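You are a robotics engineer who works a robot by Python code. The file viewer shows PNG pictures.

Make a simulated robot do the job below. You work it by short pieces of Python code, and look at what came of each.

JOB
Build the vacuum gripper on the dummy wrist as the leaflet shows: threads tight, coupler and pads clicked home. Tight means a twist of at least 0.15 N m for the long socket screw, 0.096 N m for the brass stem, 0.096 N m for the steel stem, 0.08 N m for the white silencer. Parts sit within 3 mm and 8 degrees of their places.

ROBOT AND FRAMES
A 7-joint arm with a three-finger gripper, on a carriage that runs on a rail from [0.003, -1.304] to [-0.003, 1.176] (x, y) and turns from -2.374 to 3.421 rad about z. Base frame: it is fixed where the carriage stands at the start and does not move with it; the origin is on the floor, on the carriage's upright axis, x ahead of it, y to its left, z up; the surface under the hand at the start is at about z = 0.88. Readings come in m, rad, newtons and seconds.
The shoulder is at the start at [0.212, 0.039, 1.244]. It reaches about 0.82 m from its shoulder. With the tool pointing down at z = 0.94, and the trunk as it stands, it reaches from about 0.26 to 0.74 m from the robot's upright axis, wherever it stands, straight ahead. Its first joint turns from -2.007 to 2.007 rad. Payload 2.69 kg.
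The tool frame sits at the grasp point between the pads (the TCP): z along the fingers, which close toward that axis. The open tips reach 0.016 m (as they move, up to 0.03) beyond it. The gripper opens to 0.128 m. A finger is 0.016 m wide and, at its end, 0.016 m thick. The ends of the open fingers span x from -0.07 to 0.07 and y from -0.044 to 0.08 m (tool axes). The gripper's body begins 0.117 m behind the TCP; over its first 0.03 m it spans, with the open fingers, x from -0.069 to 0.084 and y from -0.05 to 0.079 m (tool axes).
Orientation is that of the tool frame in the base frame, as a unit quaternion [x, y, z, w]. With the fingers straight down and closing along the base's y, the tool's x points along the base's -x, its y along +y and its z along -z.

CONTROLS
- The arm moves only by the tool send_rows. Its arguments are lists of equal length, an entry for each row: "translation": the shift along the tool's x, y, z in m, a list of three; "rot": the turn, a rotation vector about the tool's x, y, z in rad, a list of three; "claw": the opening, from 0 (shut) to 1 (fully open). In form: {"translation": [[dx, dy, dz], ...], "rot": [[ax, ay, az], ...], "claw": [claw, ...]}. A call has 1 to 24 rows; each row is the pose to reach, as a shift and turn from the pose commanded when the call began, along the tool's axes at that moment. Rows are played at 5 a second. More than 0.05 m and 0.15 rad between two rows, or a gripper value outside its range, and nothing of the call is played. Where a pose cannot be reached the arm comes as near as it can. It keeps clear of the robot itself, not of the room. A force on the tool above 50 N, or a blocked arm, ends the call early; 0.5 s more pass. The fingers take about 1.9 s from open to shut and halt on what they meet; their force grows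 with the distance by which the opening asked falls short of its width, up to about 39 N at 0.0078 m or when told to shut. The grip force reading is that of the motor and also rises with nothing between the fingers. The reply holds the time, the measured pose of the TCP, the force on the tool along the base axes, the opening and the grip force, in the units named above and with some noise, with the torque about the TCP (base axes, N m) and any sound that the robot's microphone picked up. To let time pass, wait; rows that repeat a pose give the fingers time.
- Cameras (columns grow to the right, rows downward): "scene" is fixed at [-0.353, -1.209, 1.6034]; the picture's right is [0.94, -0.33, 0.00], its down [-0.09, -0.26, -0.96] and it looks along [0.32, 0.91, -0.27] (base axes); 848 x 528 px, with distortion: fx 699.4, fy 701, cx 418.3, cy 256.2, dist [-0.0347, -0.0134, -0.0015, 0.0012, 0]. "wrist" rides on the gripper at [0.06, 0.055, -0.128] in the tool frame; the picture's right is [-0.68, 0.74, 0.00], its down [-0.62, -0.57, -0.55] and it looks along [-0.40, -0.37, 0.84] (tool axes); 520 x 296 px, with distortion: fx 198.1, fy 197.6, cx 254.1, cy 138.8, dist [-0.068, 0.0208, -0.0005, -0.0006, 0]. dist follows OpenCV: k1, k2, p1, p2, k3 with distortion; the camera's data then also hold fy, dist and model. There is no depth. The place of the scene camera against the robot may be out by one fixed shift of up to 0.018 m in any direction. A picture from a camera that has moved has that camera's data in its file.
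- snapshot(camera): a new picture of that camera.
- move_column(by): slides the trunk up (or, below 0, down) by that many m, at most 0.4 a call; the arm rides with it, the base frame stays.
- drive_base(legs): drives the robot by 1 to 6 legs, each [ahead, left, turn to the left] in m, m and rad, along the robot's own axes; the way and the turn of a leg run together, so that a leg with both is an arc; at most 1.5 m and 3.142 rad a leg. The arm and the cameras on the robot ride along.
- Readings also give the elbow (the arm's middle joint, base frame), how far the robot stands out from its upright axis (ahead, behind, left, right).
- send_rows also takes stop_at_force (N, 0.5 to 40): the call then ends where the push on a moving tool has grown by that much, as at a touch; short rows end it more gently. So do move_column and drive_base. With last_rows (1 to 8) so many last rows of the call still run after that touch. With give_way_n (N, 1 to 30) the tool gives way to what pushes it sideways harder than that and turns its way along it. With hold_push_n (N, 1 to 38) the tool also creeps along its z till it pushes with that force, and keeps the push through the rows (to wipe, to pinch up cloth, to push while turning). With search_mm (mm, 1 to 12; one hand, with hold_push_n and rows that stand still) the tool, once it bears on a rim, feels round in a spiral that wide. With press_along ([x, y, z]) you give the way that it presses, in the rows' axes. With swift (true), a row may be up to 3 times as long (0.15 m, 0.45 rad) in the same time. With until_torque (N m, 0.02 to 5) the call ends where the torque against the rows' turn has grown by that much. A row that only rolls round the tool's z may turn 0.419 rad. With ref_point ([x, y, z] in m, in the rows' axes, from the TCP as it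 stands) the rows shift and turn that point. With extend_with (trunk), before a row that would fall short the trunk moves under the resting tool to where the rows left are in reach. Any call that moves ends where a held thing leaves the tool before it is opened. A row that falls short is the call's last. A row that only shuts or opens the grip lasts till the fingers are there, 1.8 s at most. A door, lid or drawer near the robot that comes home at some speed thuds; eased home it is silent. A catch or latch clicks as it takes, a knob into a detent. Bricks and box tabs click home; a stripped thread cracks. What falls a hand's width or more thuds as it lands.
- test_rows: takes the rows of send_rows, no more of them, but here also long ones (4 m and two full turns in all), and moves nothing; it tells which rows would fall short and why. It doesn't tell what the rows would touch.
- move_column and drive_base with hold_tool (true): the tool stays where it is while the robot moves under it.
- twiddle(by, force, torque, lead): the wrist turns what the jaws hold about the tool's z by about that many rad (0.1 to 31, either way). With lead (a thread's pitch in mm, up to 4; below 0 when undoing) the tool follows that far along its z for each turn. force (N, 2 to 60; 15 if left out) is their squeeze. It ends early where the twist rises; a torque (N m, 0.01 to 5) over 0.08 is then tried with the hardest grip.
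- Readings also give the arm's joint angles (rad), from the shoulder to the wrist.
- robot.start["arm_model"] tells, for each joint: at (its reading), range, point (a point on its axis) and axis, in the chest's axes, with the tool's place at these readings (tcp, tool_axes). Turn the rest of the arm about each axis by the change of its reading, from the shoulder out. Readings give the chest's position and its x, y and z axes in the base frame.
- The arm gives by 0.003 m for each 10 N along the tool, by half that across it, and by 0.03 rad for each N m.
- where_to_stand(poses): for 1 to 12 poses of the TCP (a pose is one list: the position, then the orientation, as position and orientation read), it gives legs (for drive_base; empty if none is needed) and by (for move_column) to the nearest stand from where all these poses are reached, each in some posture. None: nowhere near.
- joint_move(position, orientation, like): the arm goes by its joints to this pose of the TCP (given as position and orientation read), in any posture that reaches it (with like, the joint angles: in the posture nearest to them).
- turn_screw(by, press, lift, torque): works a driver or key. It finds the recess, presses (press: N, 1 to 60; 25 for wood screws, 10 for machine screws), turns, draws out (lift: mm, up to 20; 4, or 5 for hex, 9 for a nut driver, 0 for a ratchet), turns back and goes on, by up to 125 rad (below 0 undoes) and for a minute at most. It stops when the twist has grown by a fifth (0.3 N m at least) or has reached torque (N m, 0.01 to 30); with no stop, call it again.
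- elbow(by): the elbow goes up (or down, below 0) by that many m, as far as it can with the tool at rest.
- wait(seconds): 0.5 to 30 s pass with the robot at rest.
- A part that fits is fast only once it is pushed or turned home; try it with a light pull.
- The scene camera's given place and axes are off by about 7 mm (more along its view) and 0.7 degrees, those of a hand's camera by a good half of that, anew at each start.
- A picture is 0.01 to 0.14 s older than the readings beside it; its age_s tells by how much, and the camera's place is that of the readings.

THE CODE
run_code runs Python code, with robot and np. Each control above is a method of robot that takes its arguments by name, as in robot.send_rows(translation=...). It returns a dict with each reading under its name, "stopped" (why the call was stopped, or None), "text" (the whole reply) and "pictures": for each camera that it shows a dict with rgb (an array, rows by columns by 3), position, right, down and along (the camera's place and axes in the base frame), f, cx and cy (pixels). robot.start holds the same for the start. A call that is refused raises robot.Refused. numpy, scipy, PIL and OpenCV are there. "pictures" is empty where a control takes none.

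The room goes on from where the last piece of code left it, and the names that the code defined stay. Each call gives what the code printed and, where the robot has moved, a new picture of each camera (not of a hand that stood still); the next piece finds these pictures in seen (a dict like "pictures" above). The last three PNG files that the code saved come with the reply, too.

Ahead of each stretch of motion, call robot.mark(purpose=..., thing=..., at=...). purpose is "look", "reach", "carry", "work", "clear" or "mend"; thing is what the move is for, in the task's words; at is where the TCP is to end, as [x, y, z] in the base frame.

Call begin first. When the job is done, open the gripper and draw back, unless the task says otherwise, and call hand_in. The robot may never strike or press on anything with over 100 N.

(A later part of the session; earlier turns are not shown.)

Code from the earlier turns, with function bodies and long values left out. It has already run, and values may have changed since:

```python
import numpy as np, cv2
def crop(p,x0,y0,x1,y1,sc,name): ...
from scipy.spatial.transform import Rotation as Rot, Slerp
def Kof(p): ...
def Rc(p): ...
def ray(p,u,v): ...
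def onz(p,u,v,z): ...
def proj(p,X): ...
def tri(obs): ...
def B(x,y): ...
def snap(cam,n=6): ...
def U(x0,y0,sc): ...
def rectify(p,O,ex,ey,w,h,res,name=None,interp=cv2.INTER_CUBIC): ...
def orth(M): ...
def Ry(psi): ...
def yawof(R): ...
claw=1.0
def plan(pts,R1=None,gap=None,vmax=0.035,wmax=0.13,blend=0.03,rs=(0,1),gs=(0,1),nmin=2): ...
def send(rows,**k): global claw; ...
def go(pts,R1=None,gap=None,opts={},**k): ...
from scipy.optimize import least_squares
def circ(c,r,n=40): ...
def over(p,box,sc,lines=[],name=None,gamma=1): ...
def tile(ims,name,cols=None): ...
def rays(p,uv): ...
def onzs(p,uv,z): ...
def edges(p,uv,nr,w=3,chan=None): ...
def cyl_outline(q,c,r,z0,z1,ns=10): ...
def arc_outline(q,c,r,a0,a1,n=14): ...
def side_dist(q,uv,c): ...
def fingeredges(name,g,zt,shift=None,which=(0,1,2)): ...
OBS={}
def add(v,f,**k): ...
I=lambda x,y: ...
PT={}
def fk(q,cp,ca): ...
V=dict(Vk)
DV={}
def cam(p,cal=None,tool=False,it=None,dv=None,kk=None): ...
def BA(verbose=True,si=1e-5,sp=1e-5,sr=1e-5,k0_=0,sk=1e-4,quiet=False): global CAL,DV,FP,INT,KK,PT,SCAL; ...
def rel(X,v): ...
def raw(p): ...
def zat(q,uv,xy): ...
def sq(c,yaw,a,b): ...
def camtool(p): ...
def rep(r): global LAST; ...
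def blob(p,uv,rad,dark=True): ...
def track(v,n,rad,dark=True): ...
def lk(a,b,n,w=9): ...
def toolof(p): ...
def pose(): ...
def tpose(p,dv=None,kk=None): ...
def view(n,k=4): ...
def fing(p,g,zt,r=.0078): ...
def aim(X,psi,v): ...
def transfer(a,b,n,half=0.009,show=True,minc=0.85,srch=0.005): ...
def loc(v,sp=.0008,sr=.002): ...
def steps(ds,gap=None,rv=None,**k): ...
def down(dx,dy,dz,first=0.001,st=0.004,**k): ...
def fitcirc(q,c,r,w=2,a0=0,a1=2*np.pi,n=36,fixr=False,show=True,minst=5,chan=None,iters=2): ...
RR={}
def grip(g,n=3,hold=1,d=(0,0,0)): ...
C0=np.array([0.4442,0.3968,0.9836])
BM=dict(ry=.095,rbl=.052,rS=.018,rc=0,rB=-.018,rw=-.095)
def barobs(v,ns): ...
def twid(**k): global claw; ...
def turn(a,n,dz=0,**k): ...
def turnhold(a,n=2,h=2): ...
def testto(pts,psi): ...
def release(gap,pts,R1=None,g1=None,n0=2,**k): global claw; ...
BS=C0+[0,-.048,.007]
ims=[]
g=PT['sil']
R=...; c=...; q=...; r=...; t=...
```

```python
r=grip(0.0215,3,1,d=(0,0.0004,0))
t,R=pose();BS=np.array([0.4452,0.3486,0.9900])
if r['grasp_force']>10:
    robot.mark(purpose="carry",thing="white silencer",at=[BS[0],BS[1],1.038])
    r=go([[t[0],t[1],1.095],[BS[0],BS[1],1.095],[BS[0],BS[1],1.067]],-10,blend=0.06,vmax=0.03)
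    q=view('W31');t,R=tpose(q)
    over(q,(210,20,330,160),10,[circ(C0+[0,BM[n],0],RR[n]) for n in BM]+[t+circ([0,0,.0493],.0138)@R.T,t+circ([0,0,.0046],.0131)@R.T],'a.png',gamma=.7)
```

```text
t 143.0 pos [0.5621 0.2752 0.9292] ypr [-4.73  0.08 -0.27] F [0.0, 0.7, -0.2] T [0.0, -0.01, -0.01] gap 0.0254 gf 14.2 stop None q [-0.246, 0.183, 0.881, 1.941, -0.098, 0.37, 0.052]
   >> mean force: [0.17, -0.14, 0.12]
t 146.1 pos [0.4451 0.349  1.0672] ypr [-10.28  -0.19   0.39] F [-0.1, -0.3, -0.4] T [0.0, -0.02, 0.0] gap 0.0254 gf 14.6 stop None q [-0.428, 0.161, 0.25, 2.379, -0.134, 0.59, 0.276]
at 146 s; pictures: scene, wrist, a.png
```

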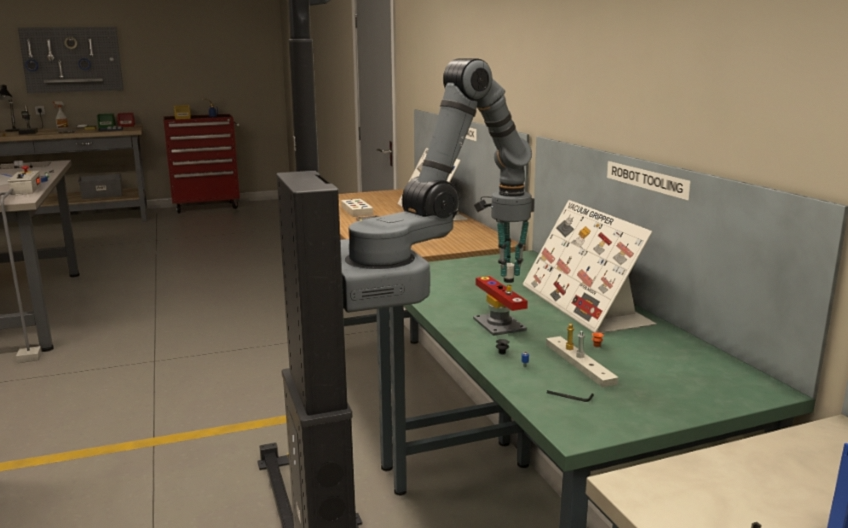

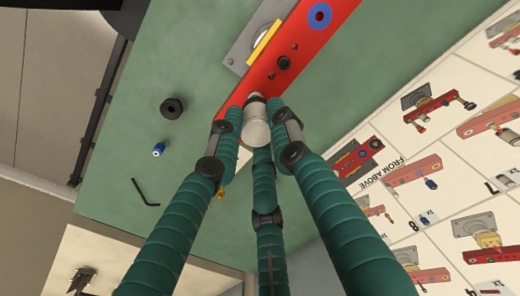

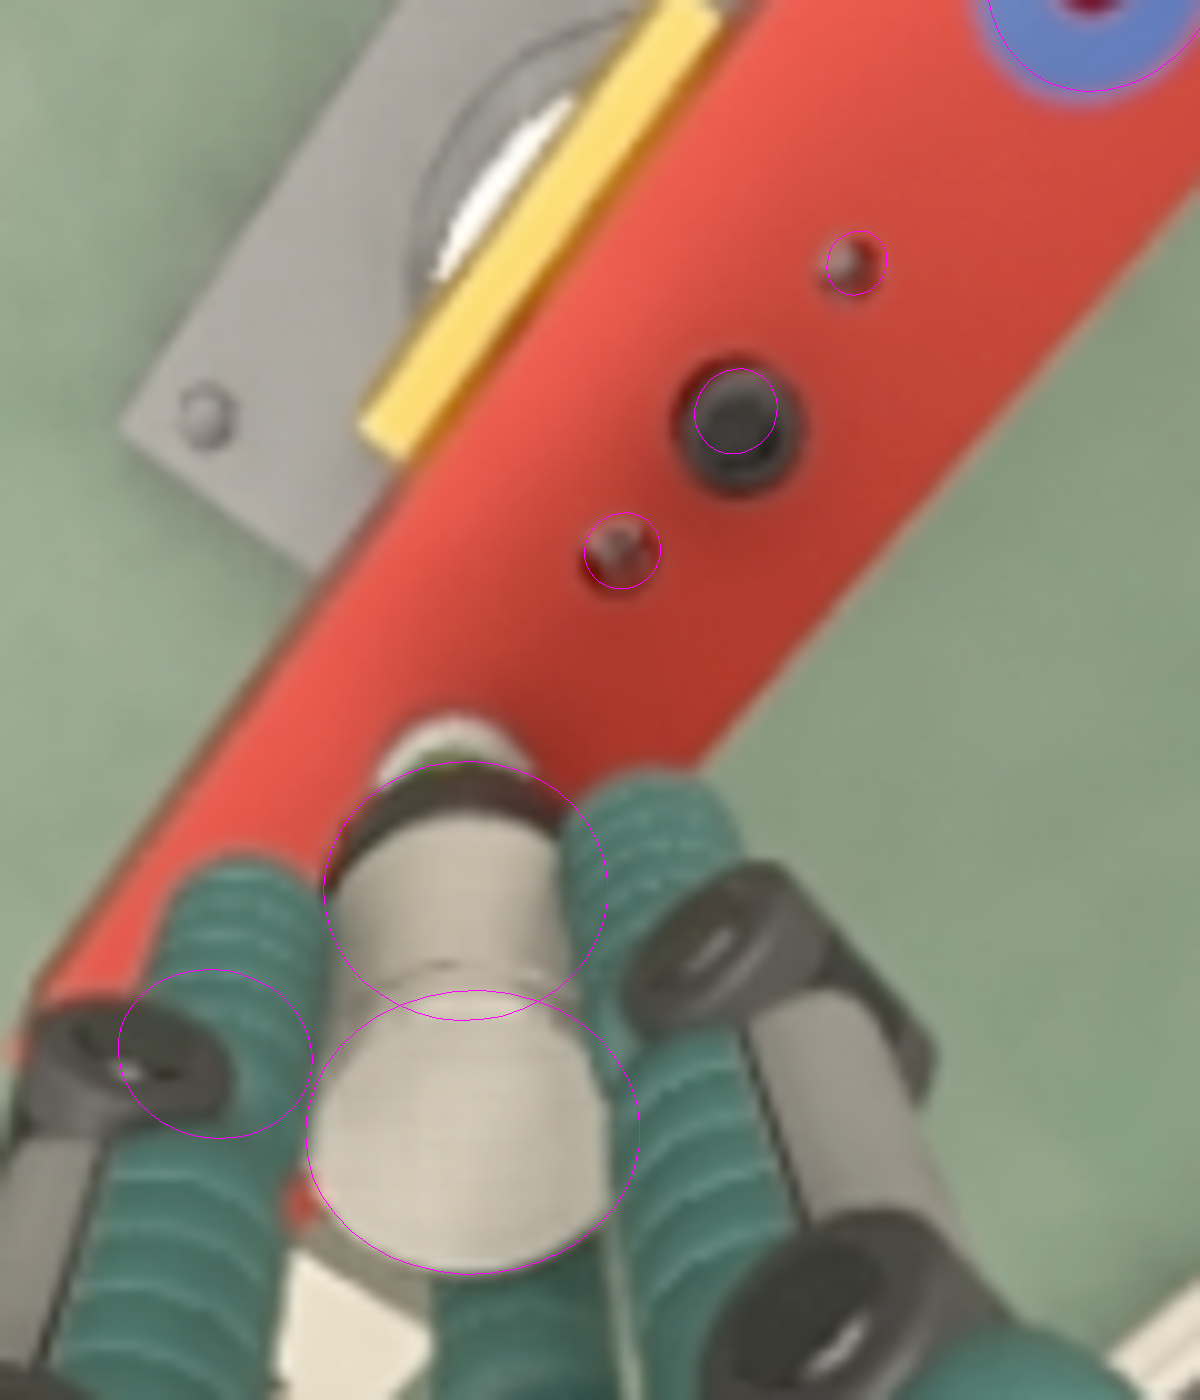

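```python
add('W27',U(210,30,11),boltF=(220,368),pF=(124,391),rS=(902,144),rB=(669,492))
add('W28',U(210,30,11),boltF=(186,444),pF=(73,466),rS=(1003,216),rB=(711,629))
add('W31',U(210,20,10),boltF=(208,417),pF=(117,428),rS=(851,268),rB=(619,558))
add('W23',U(190,0,7),boltL=(286,238),pL=(237,179),pB=(744,218),rS=(482,587),rB=(464,803),rw=(435,1163))
for v in('W23','W27','W28','W31'): barobs(v,['rbl'])
barobs('W22',['rbl']);barobs('W23',['ry'])
q=raw(V['W27']);OBS[('W27','boss')]=proj(q,[0.4453,0.3486,0.9906])
for v in('W27','W28','W31'):
    transfer('W14',v,'blue',half=.007)
BM['boss']=-.0485
def barfit(vs):
    global BARP
    def pts(x):
        P=dict(PT);e=np.array([-np.sin(x[3]),np.cos(x[3]),x[4]])
        for n in BM: P[n]=x[:3]+e*BM[n]
        P['boss']=P['boss']+[0,x[5],0.0062];return P
    def f(x):
        P=pts(x);o=[(x[:6]-[.4444,.3967,.9836,0,0,0])/[.0005,.0005,.0004,.02,.003,.001]]
        for i,v in enumerate(vs):
            d=x[6+6*i:12+6*i];ns=[n for (w,n) in OBS if w==v and n in P]
            o+=[(np.atleast_2d(proj(cam(V[v],dv=d),np.array([P[n] for n in ns])))-np.array([OBS[(v,n)] for n in ns])).ravel()/.2,d/([.0008]*3+[.002]*3)]
        return np.concatenate(o)
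    so=least_squares(f,np.r_[C0,0,0,0,np.zeros(6*len(vs))],x_scale=.001,loss='soft_l1',f_scale=2);x=so.x;BARP=x[:6]
    print('bar',x[:3],np.degrees(x[3:5]),x[5],'cost',so.cost);P=pts(x)
    for n in BM: PT[n]=P[n];print(n,P[n])
    for i,v in enumerate(vs): DV[v]=x[6+6*i:12+6*i];t,R=tpose(V[v]);print(v,t,yawof(R).round(2),(DV[v]*1e3).round(1))
barfit(['W20','W23','W27','W28','W31'])
t,R=tpose(V['W28']);print('axis at boss in W28',t+R@[0,0,.035])
t,R=tpose(V['W31']);print('silencer bottom',t+R@[0,0,.049])
```

```text
circ [0.4438 0.4481 0.9836] r 0.0113 n 36 mad mm 0.02
circ [0.4438 0.4487 0.9836] r 0.0115 n 24 mad mm 0.06
circ [0.4438 0.4488 0.9836] r 0.0115 n 22 mad mm 0.07
circ [0.4439 0.4477 0.9836] r 0.0115 n 36 mad mm 0.02
circ [0.4432 0.4486 0.9836] r 0.0114 n 36 mad mm 0.06
circ [0.4433 0.4909 0.9836] r 0.0116 n 14 mad mm 0.04
blue c 0.92 d [ 0.0004 -0.0002] ok
blue c 0.92 d [ 0.0002 -0.0002] ok
blue c 0.94 d [-0.0002 -0.001 ] ok
bar [0.4444 0.3962 0.9834] [ 0.5298 -0.0534] 0.00014022356727050978 cost 24.24249261307499
ry [0.4435 0.4912 0.9833]
rbl [0.4439 0.4482 0.9834]
rS [0.4442 0.4142 0.9834]
rc [0.4444 0.3962 0.9834]
rB [0.4445 0.3782 0.9834]
rw [0.4452 0.3012 0.9835]
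boss [0.4448 0.3478 0.9896]
W20 [0.445  0.3967 1.0145] [-8.69  0.05 -0.54] [-0.1 -0.4  0.8 -1.5 -0.1  0.5]
W23 [0.4428 0.397  1.0596] [-43.38  -0.05   0.16] [ 0.2  0.2  1.4  0.   2.7 -0.5]
W27 [0.4452 0.3486 1.063 ] [-15.16  -0.19   0.11] [-0.1 -0.5 -0.4  0.3 -1.4 -1.9]
W28 [0.4457 0.3479 1.0216] [-15.08  -0.14   0.14] [ 0.1 -0.6 -0.2  0.4 -1.5 -0.7]
W31 [0.4451 0.3491 1.0672] [-10.25  -0.21   0.48] [ 0.   0.1  0.   1.5 -0.4  0.5]
axis at boss in W28 [0.4458 0.348  0.9866]
silencer bottom [0.4453 0.3495 1.0182]
at 146 s; pictures: none, as the robot has not moved
```

```python
def tiltfix(v):
    t,R=tpose(V[v]);return Rot.from_matrix(Ry(yawof(R)[0])@R.T).as_rotvec()
r=down(0,-0.0012,0.037,first=0.003,st=0.003,rv=tiltfix('W31')*0.8,stop_at_force=4)
q=view('W32');t,R=tpose(q)
for n in('rS','rB','boltF','blue'): transfer('W28','W32',n,half=.007)
t,R=loc('W32');q=cam(V['W32']);print('bottom',t+R@[0,0,.049])
over(q,(210,20,330,160),10,[circ(PT[n],RR[n]) for n in('rS','rB')]+[t+circ([0,0,.0493],.0138)@R.T,t+circ([0,0,.0046],.0131)@R.T],'a.png',gamma=.7)
```

```text
t 148.8 pos [0.4446 0.3481 1.0406] ypr [-10.22  -0.08  -0.07] F [0.4, -0.4, 0.4] T [0.01, -0.02, -0.01] gap 0.0254 gf 14.1 stop stopped in row 11: the force on the tool changed by as much as was asked; the commanded pose now lies on the row's line, as far along as the tool got q [-0.436, 0.175, 0.34, 2.41, -0.113, 0.452, 0.321]
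   >> stopped in row 11: the force on the tool changed by as much as was asked; the commanded pose now lies on the row's line, as far along as the tool got
rS c 0.92 d [ 0.0002 -0.0002] ok
rB c 0.90 d [0.     0.0002] ok
boltF c 0.97 d [0. 0.] ok
blue c 0.98 d [ 0.0004 -0.0006] ok
W32 n 4 dv [-0.2 -0.   0.   0.6 -0.3 -0.5] rms 0.15 tool [0.4444 0.3481 1.0406] [-10.25  -0.1   -0.04]
bottom [0.4445 0.3481 0.9916]
at 149 s; pictures: scene, wrist, a.png
```

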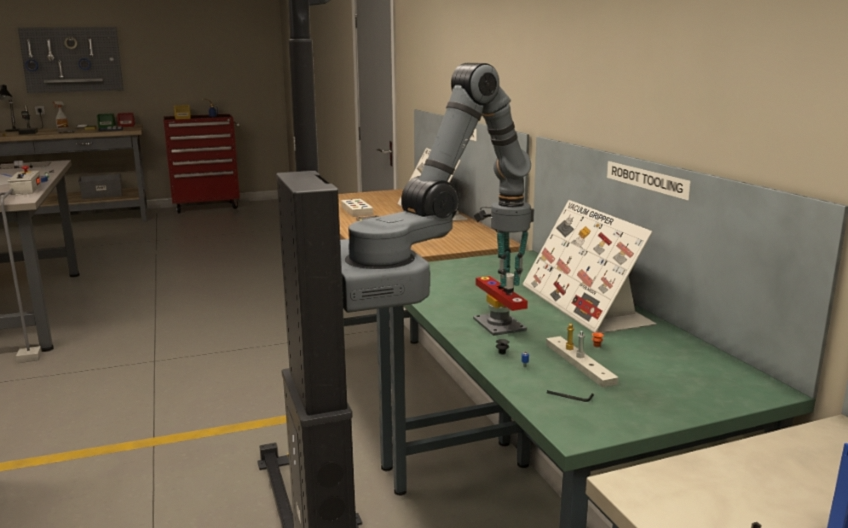

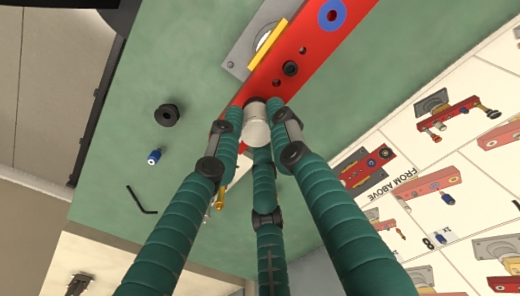

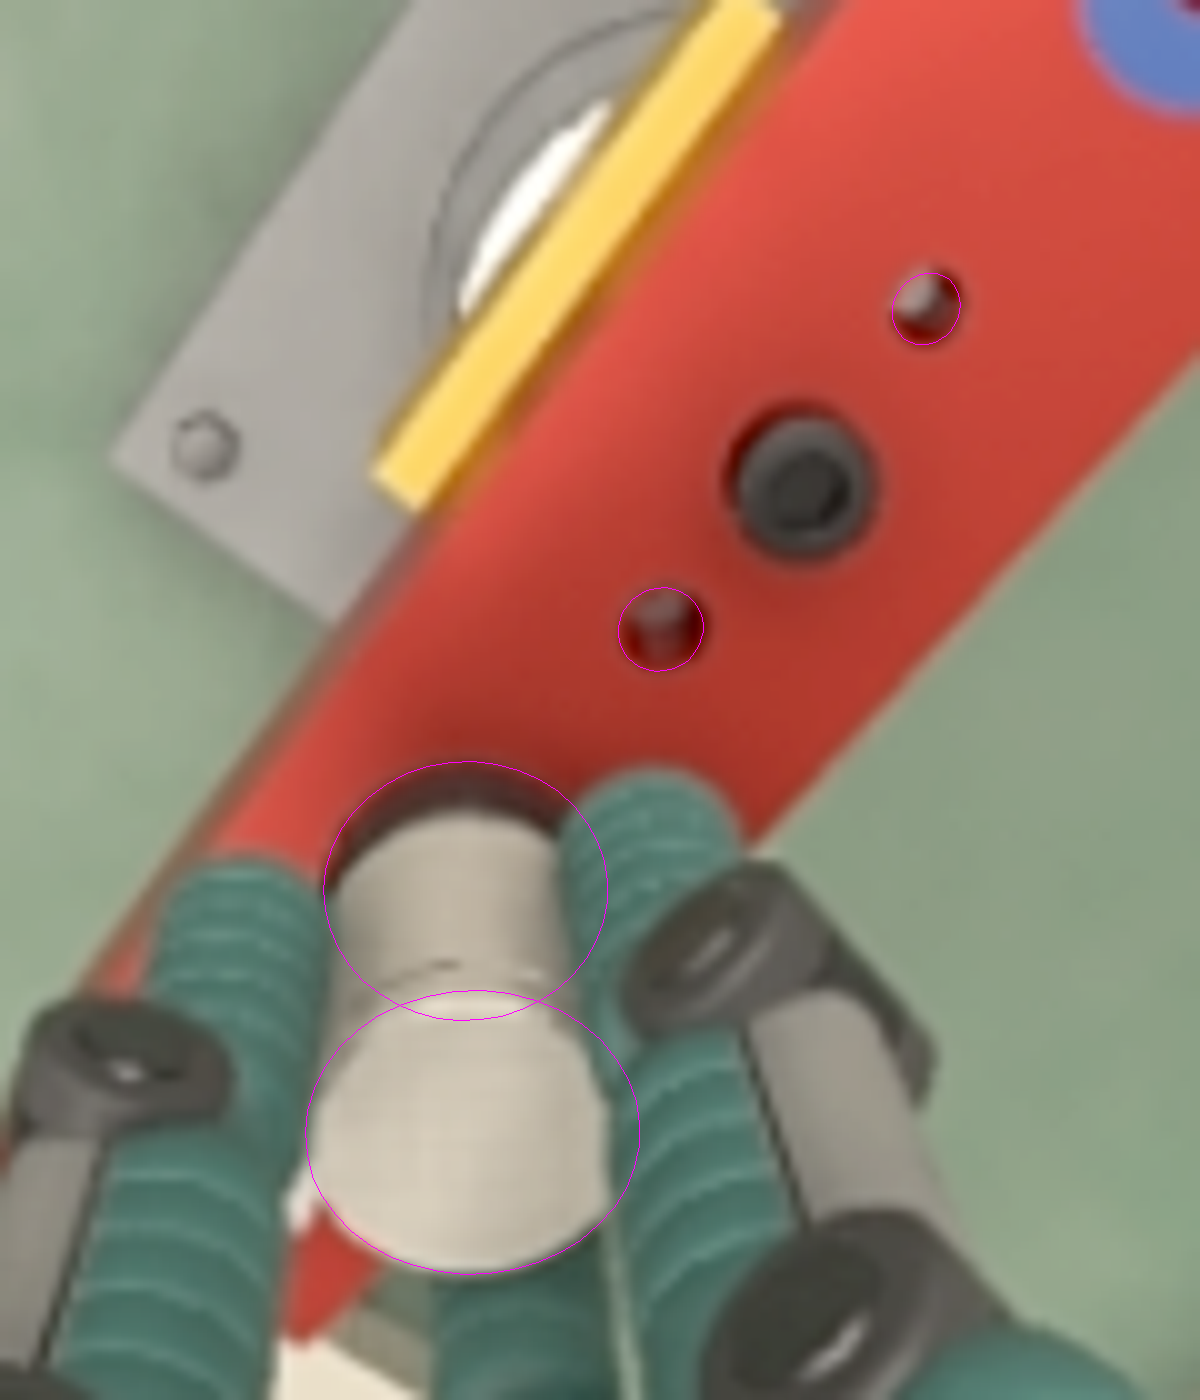

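```python
robot.mark(purpose="work",thing="white silencer",at=[0.445,0.348,1.033])
r=steps([[0.0007,-0.0002,0],[0.0007,-0.0002,-0.001],[0.0007,-0.0002,-0.0022],[0.0007,-0.0002,-0.0022]])
q=view('W33')
for n in('rS','rB','boltF','blue'): transfer('W32','W33',n,half=.007,show=False)
t,R=loc('W33');q=cam(V['W33']);print('bottom',t+R@[0,0,.049])
S2=snap('scene');crop(S2,485,255,540,315,16,'b.png')
```

```text
t 149.7 pos [0.4455 0.3473 1.041 ] ypr [-10.24  -0.03  -0.04] F [-1.5, 0.9, 3.2] T [0.06, 0.03, 0.0] gap 0.0254 gf 14.8 stop None q [-0.433, 0.173, 0.344, 2.403, -0.11, 0.456, 0.312]
W33 n 3 dv [-0.2  0.3 -0.7  0.6 -0.5  0.4] rms 0.09 tool [0.4454 0.3476 1.0403] [-10.21  -0.06  -0.01]
bottom [0.4454 0.3476 0.9913]
at 150 s; pictures: scene, wrist, b.png
```

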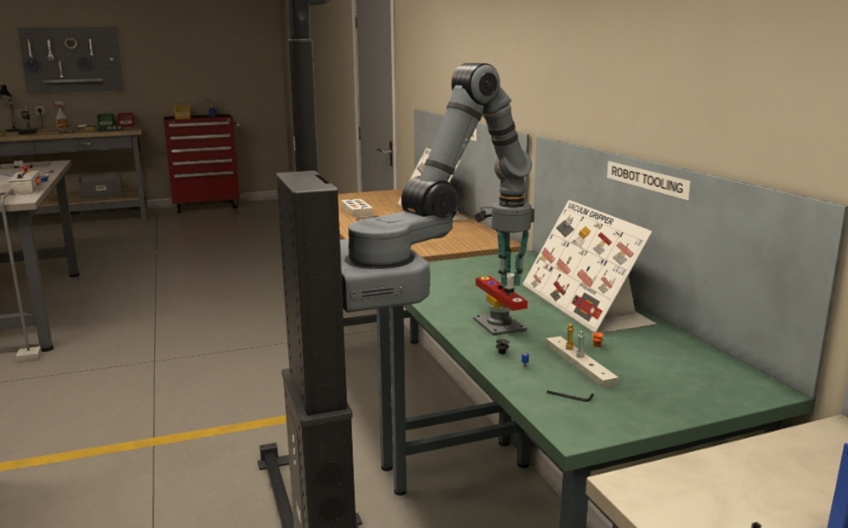

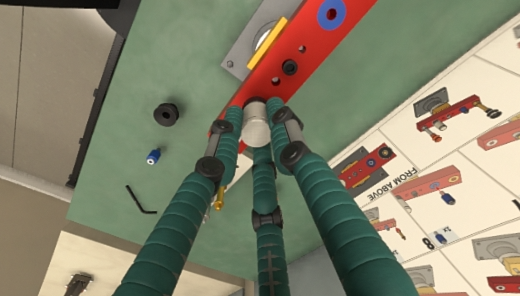

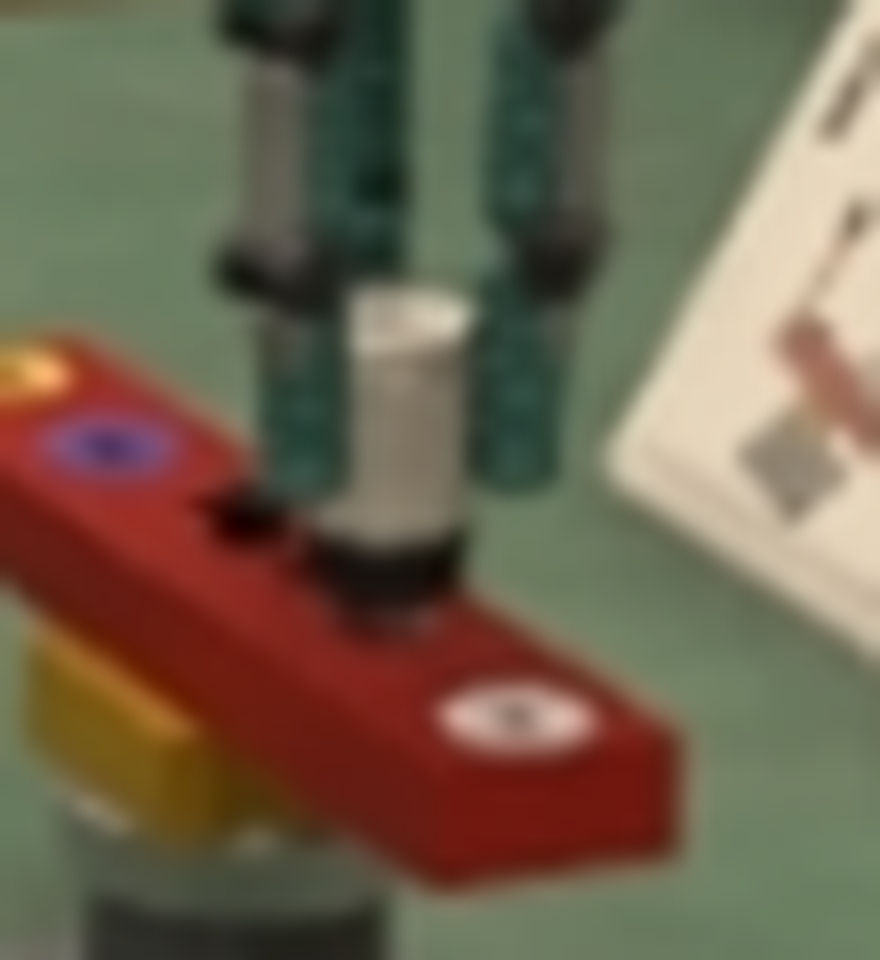

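```python
r=turn(2.2,9,hold_push_n=4)
q=view('W34');t,R=tpose(q)
S2=snap('scene');crop(S2,485,255,540,315,16,'b.png')
q=cam(V['W22']);ex=PT['leafBR']-PT['leafBL'];ex/=np.linalg.norm(ex);up=PT['leafTR']-PT['leafBR'];up/=np.linalg.norm(up)
rectify(q,PT['leafBL']+up*0.18+ex*.13,ex,-up,0.28,0.18,0.0002,'a.png');
```

```text
t 152.0 pos [0.4439 0.3486 1.0368] ypr [-136.56    0.17    0.11] F [-2.0, 2.3, 7.1] T [0.02, 0.05, 0.0] gap 0.0254 gf 14.5 stop None q [-0.768, 0.688, 0.403, 2.309, -0.122, 0.499, 2.328]
at 152 s; pictures: scene, wrist, b.png, a.png
```

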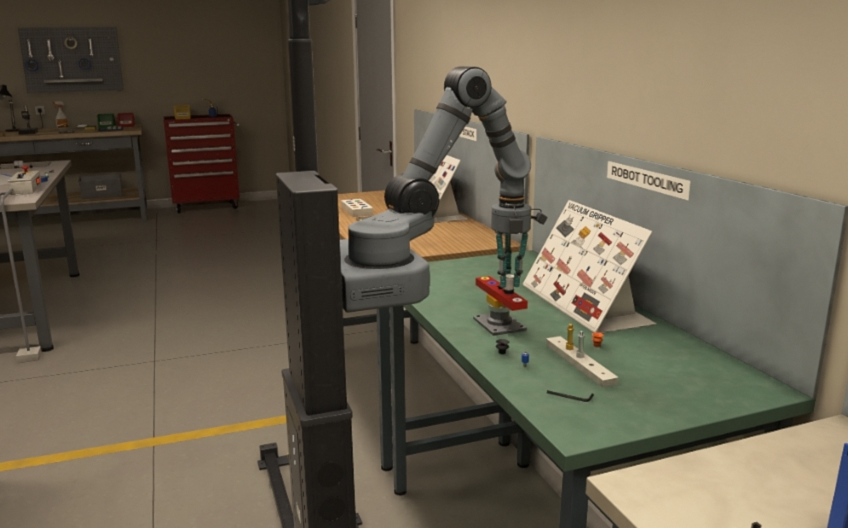

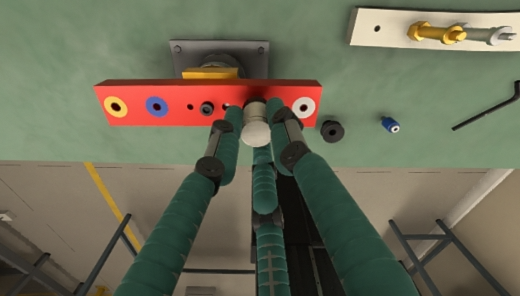

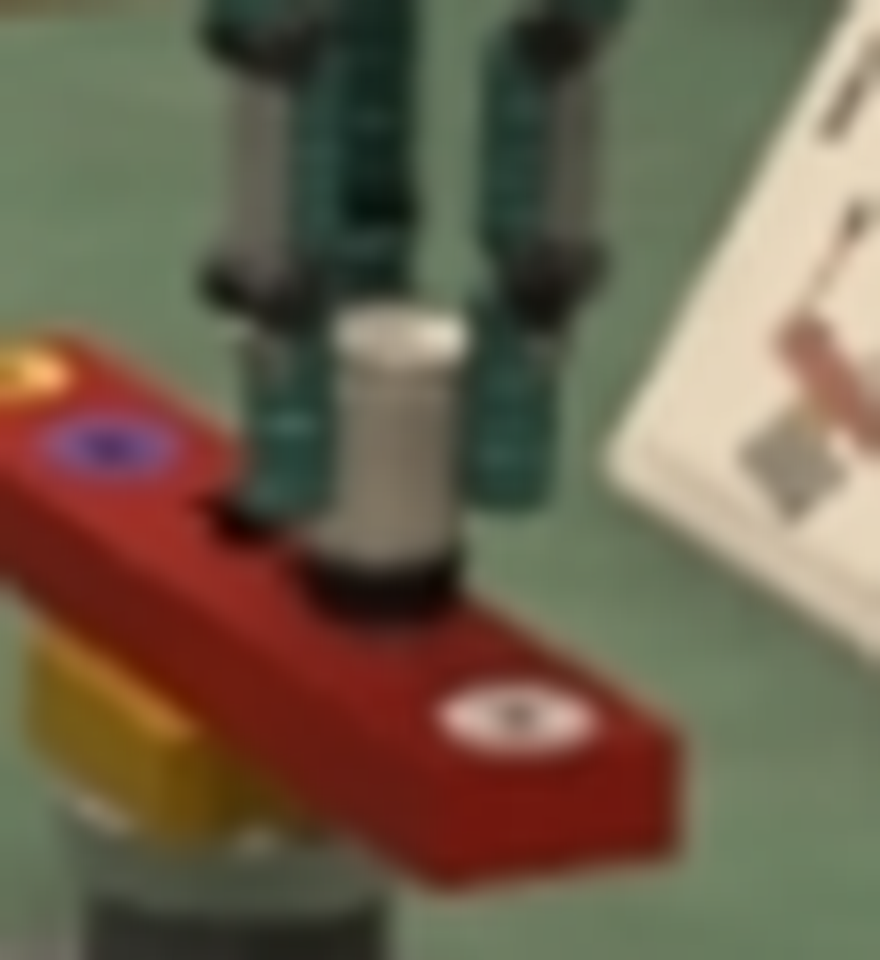

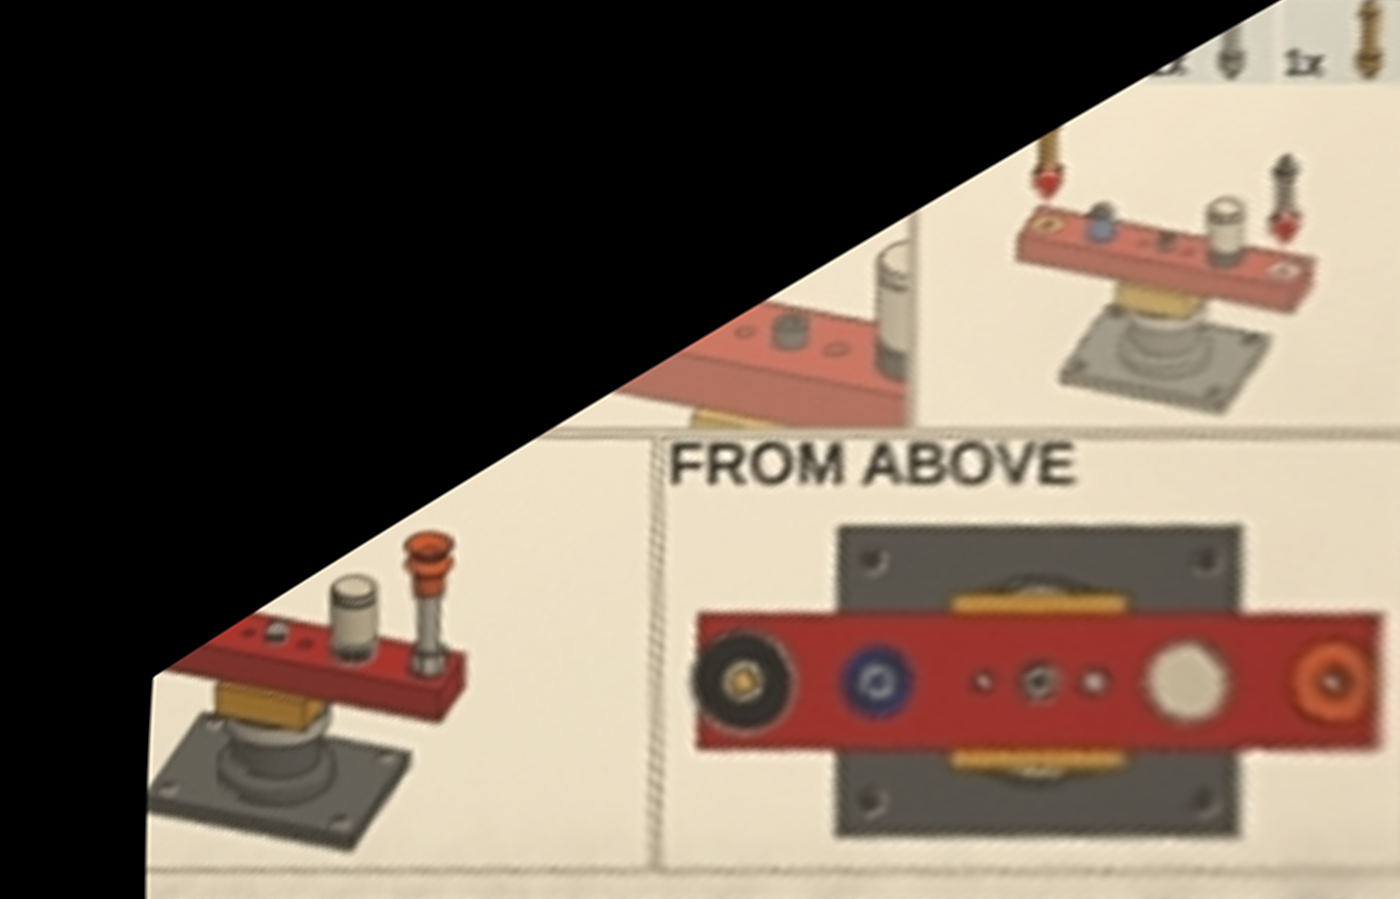

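```python
barobs('W34',['ry','rbl','rw','rS'])
for n in('boltB','boltR'): transfer('W4','W34',n,half=.006,minc=.7)
t,R=loc('W34');print('axis',t+R@[0,0,.03])
def unwind(gap,psi,d=(0,0,0),n0=1):
    p0,Ra=pose();rv=Rot.from_matrix(Ra.T@Ry(psi)).as_rotvec();a=rv[2];n=int(np.ceil(abs(a)/.33));dd=(np.array(d,float)@Ra).tolist()
    return send(dict(translation=[dd]*(n+n0),rot=[[0,0,0]]*n0+[[0,0,a*(i+1)/n] for i in range(n)],claw=[gap/.128]*(n+n0)))
r=unwind(0.035,-14,n0=2)
q=view('W35')
for n in('rS','rB','boltF','blue'): transfer('W32','W35',n,half=.007,show=False)
t,R=loc('W35');q=cam(V['W35']);c,_=fitcirc(q,[0.4448,0.3478,1.032],.0131);print(c-t)
```

```text
circ [0.4425 0.4913 0.9833] r 0.0116 n 36 mad mm 0.08
circ [0.443  0.4484 0.9834] r 0.0112 n 36 mad mm 0.10
circ [0.4447 0.302  0.9835] r 0.0116 n 36 mad mm 0.08
circ [0.4435 0.4146 0.9834] r 0.0030 n 36 mad mm 0.02
boltB c 0.58 d [ 0.     -0.0004] NO
boltR c 0.41 d [-0.0016 -0.0004] NO
W34 n 4 dv [ 0.9 -0.5  0.6 -0.3 -0.3 -1.4] rms 0.07 tool [0.4448 0.3481 1.0374] [-136.64    0.15    0.09]
axis [0.4447 0.3481 1.0074]
t 155.3 pos [0.4454 0.3479 1.035 ] ypr [-13.58   0.27  -0.19] F [0.3, 0.0, 0.0] T [-0.01, -0.02, 0.02] gap 0.0343 gf 0.0 stop None q [-0.447, 0.19, 0.365, 2.402, -0.113, 0.438, 0.38]
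W35 n 4 dv [ 0.5 -0.2 -0.1  0.2 -0.4  0.2] rms 0.06 tool [0.4459 0.3477 1.0349] [-13.57   0.25  -0.18]
circ [0.445  0.3481 1.032 ] r 0.0129 n 35 mad mm 0.14
[-0.0009  0.0005 -0.0029]
at 155 s; pictures: scene, wrist
```

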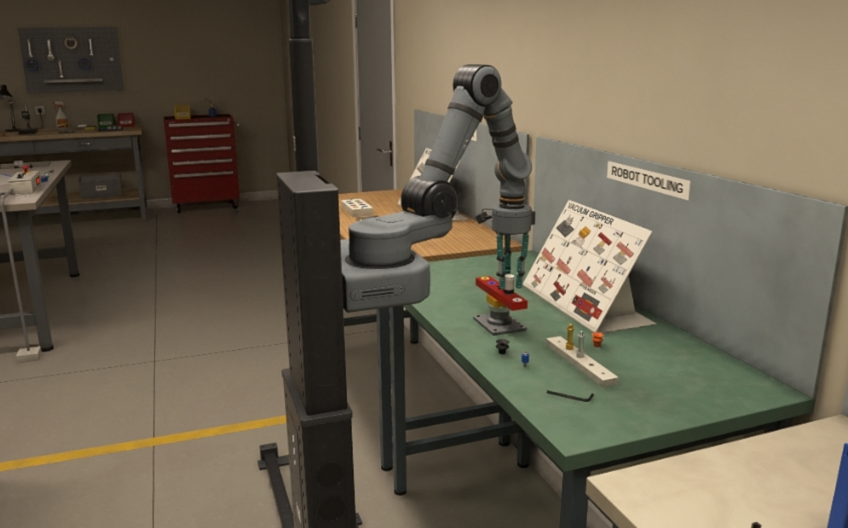

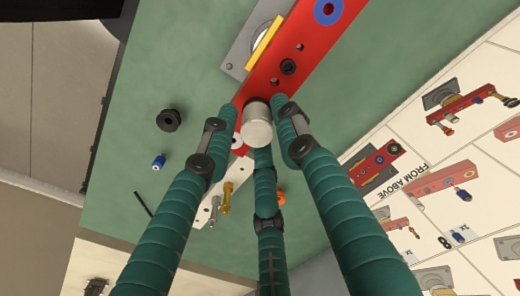

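```python
r=grip(0.022,2,0,d=(-0.0007,0.0004,0))
r=twid(by=25,force=15,torque=0.12,lead=1.5)
q=view('W36')
for n in('rS','rB','boltF','blue'): transfer('W35','W36',n,half=.007,show=False)
t,R=loc('W36');q=cam(V['W36']);c,_=fitcirc(q,[0.4448,0.3480,1.028],.0131,w=3);print(c-t)
over(q,(210,60,320,170),10,[circ([0.4448,0.3480,1.028],.0131),circ([0.4448,0.3480,.9834],.0138)],'a.png',gamma=.7)
S2=snap('scene');crop(S2,485,255,540,315,16,'b.png')
```

```text
t 156.1 pos [0.4453 0.3475 1.0348] ypr [-13.47   0.26  -0.26] F [-0.6, 0.5, 0.0] T [0.05, 0.02, -0.03] gap 0.0255 gf 12.9 stop None q [-0.449, 0.19, 0.363, 2.405, -0.112, 0.436, 0.379]
t 198.2 pos [0.4453 0.348  1.0316] ypr [-40.14   0.26   0.27] F [-0.8, -0.2, -0.5] T [0.0, 0.0, -0.02] gap 0.0381 gf 0.0 stop the twist at the wrist rose to the torque asked for q [-0.515, 0.307, 0.382, 2.396, -0.089, 0.422, 0.782]
   >> mean force: [-0.09, 0.23, 0.34]
   >> fingers rolled: 17.209
   >> strokes: 8
   >> stopped: the twist at the wrist rose to the torque asked for
W36 n 1 dv [-0.2  0.2 -0.2  0.4  0.  -0.3] rms 0.04 tool [0.4451 0.3482 1.0314] [-40.16   0.26   0.29]
circ [0.4449 0.3484 1.028 ] r 0.0130 n 35 mad mm 0.08
[-0.0002  0.0002 -0.0034]
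at 198 s; pictures: scene, wrist, a.png, b.png
```

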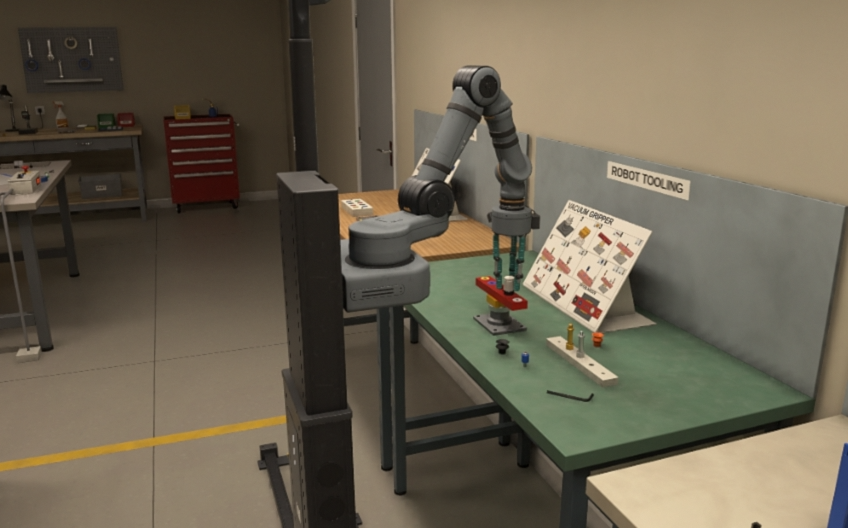

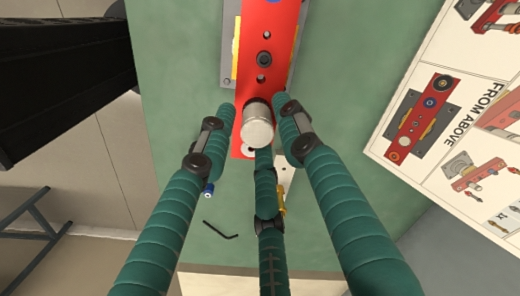

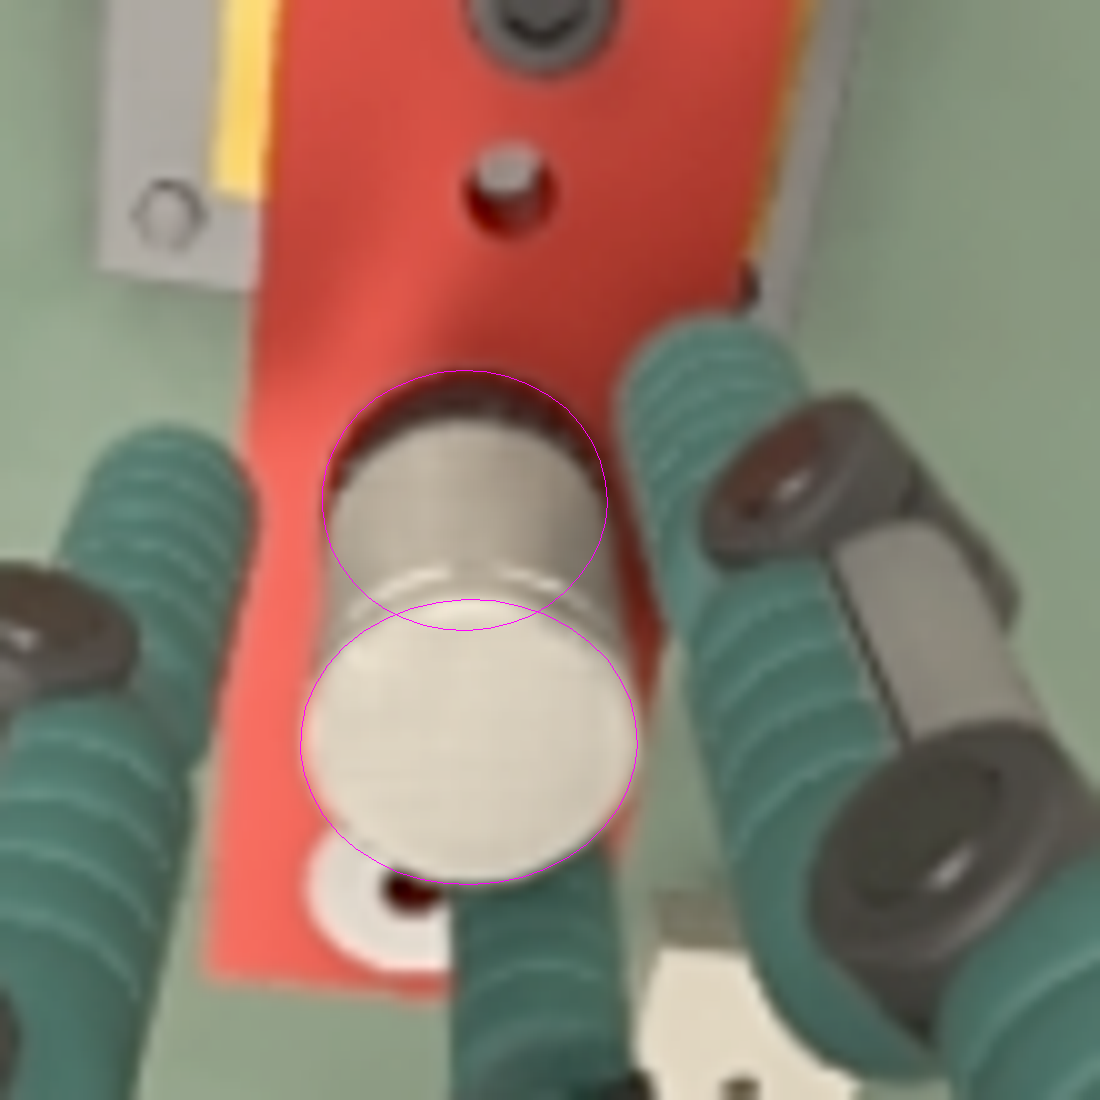

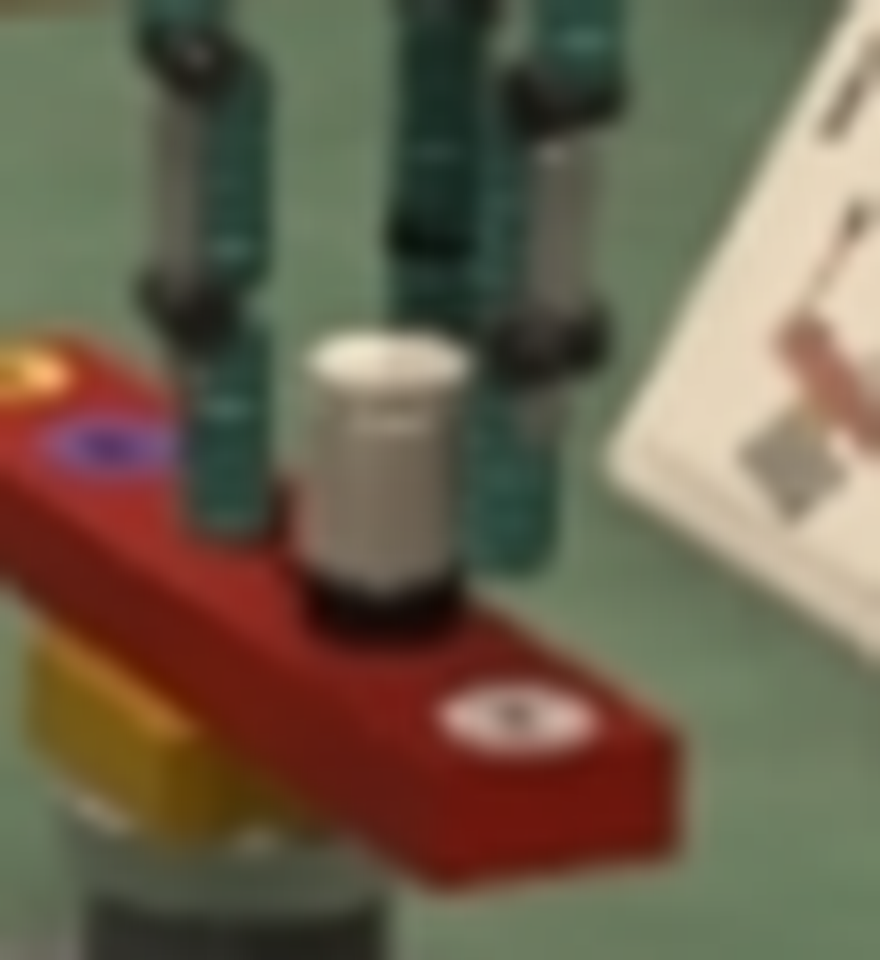

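```python
def check(gap,a,ng=3):
    cl=list(np.linspace(claw,gap/0.128,ng+1)[1:])+[gap/0.128]*5;A=[0]*(ng+1)+[a/2,a,a,a]
    return send(dict(translation=[[0,0,0]]*len(A),rot=[[0,0,x] for x in A],claw=[float(c) for c in cl]))
r=check(0.018,0.06,2)
r=rep(robot.wait(seconds=0.5))
```

```text
t 200.4 pos [0.4451 0.3482 1.0318] ypr [-43.24   0.29   0.05] F [0.4, 1.4, -0.3] T [-0.06, 0.0, 0.16] gap 0.0248 gf 29.5 stop None q [-0.527, 0.321, 0.384, 2.393, -0.101, 0.426, 0.843]
   >> mean force: [-0.29, 0.44, 0.16]
t 201.0 pos [0.4451 0.3482 1.0318] ypr [-43.25   0.29   0.03] F [-0.1, -0.4, 0.2] T [-0.04, 0.0, 0.1] gap 0.0248 gf 28.6 stop None q [-0.527, 0.321, 0.384, 2.393, -0.103, 0.426, 0.845]
   >> mean force: [-0.13, 0.08, 0.1]
at 201 s; pictures: scene, wrist
```

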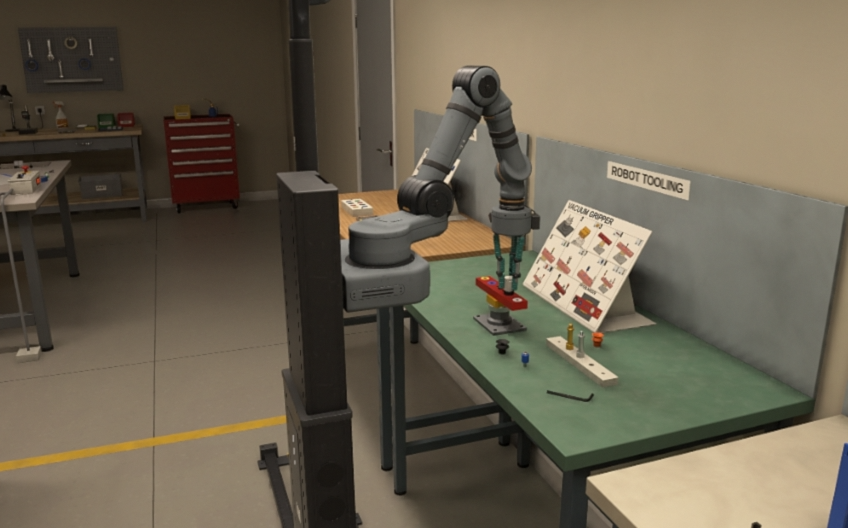

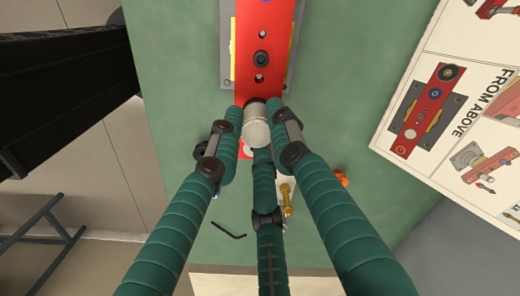

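```python
g=PT['blue'];ims=[]
for v in('W14','W16','W34','W28','W8','W2'):
    qq=cam(V[v]);u,w=proj(qq,g-[0,0,.017]);ims.append(over(qq,(u-22,w-22,u+22,w+22),12,[circ(g,.0065),circ([g[0],g[1],.910],.008),circ([g[0],g[1],.892],.008),circ([g[0],g[1],.880],.0035)],gamma=.7))
tile(ims,'a.png',3)
ims=[]
for v in('W14','W16','W34','W28','W8','W2'):
    qq=cam(V[v]);u,w=proj(qq,g-[0,0,.017]);ims.append(over(qq,(u-22,w-22,u+22,w+22),12,[],gamma=.7))
tile(ims,'b.png',3)
t,R=pose();testto([[t[0],t[1],1.08],[g[0],g[1],1.05],[g[0],g[1],0.92]],-20)
```

```text
every row is in reach
at 201 s; pictures: scene, wrist, a.png, b.png
```

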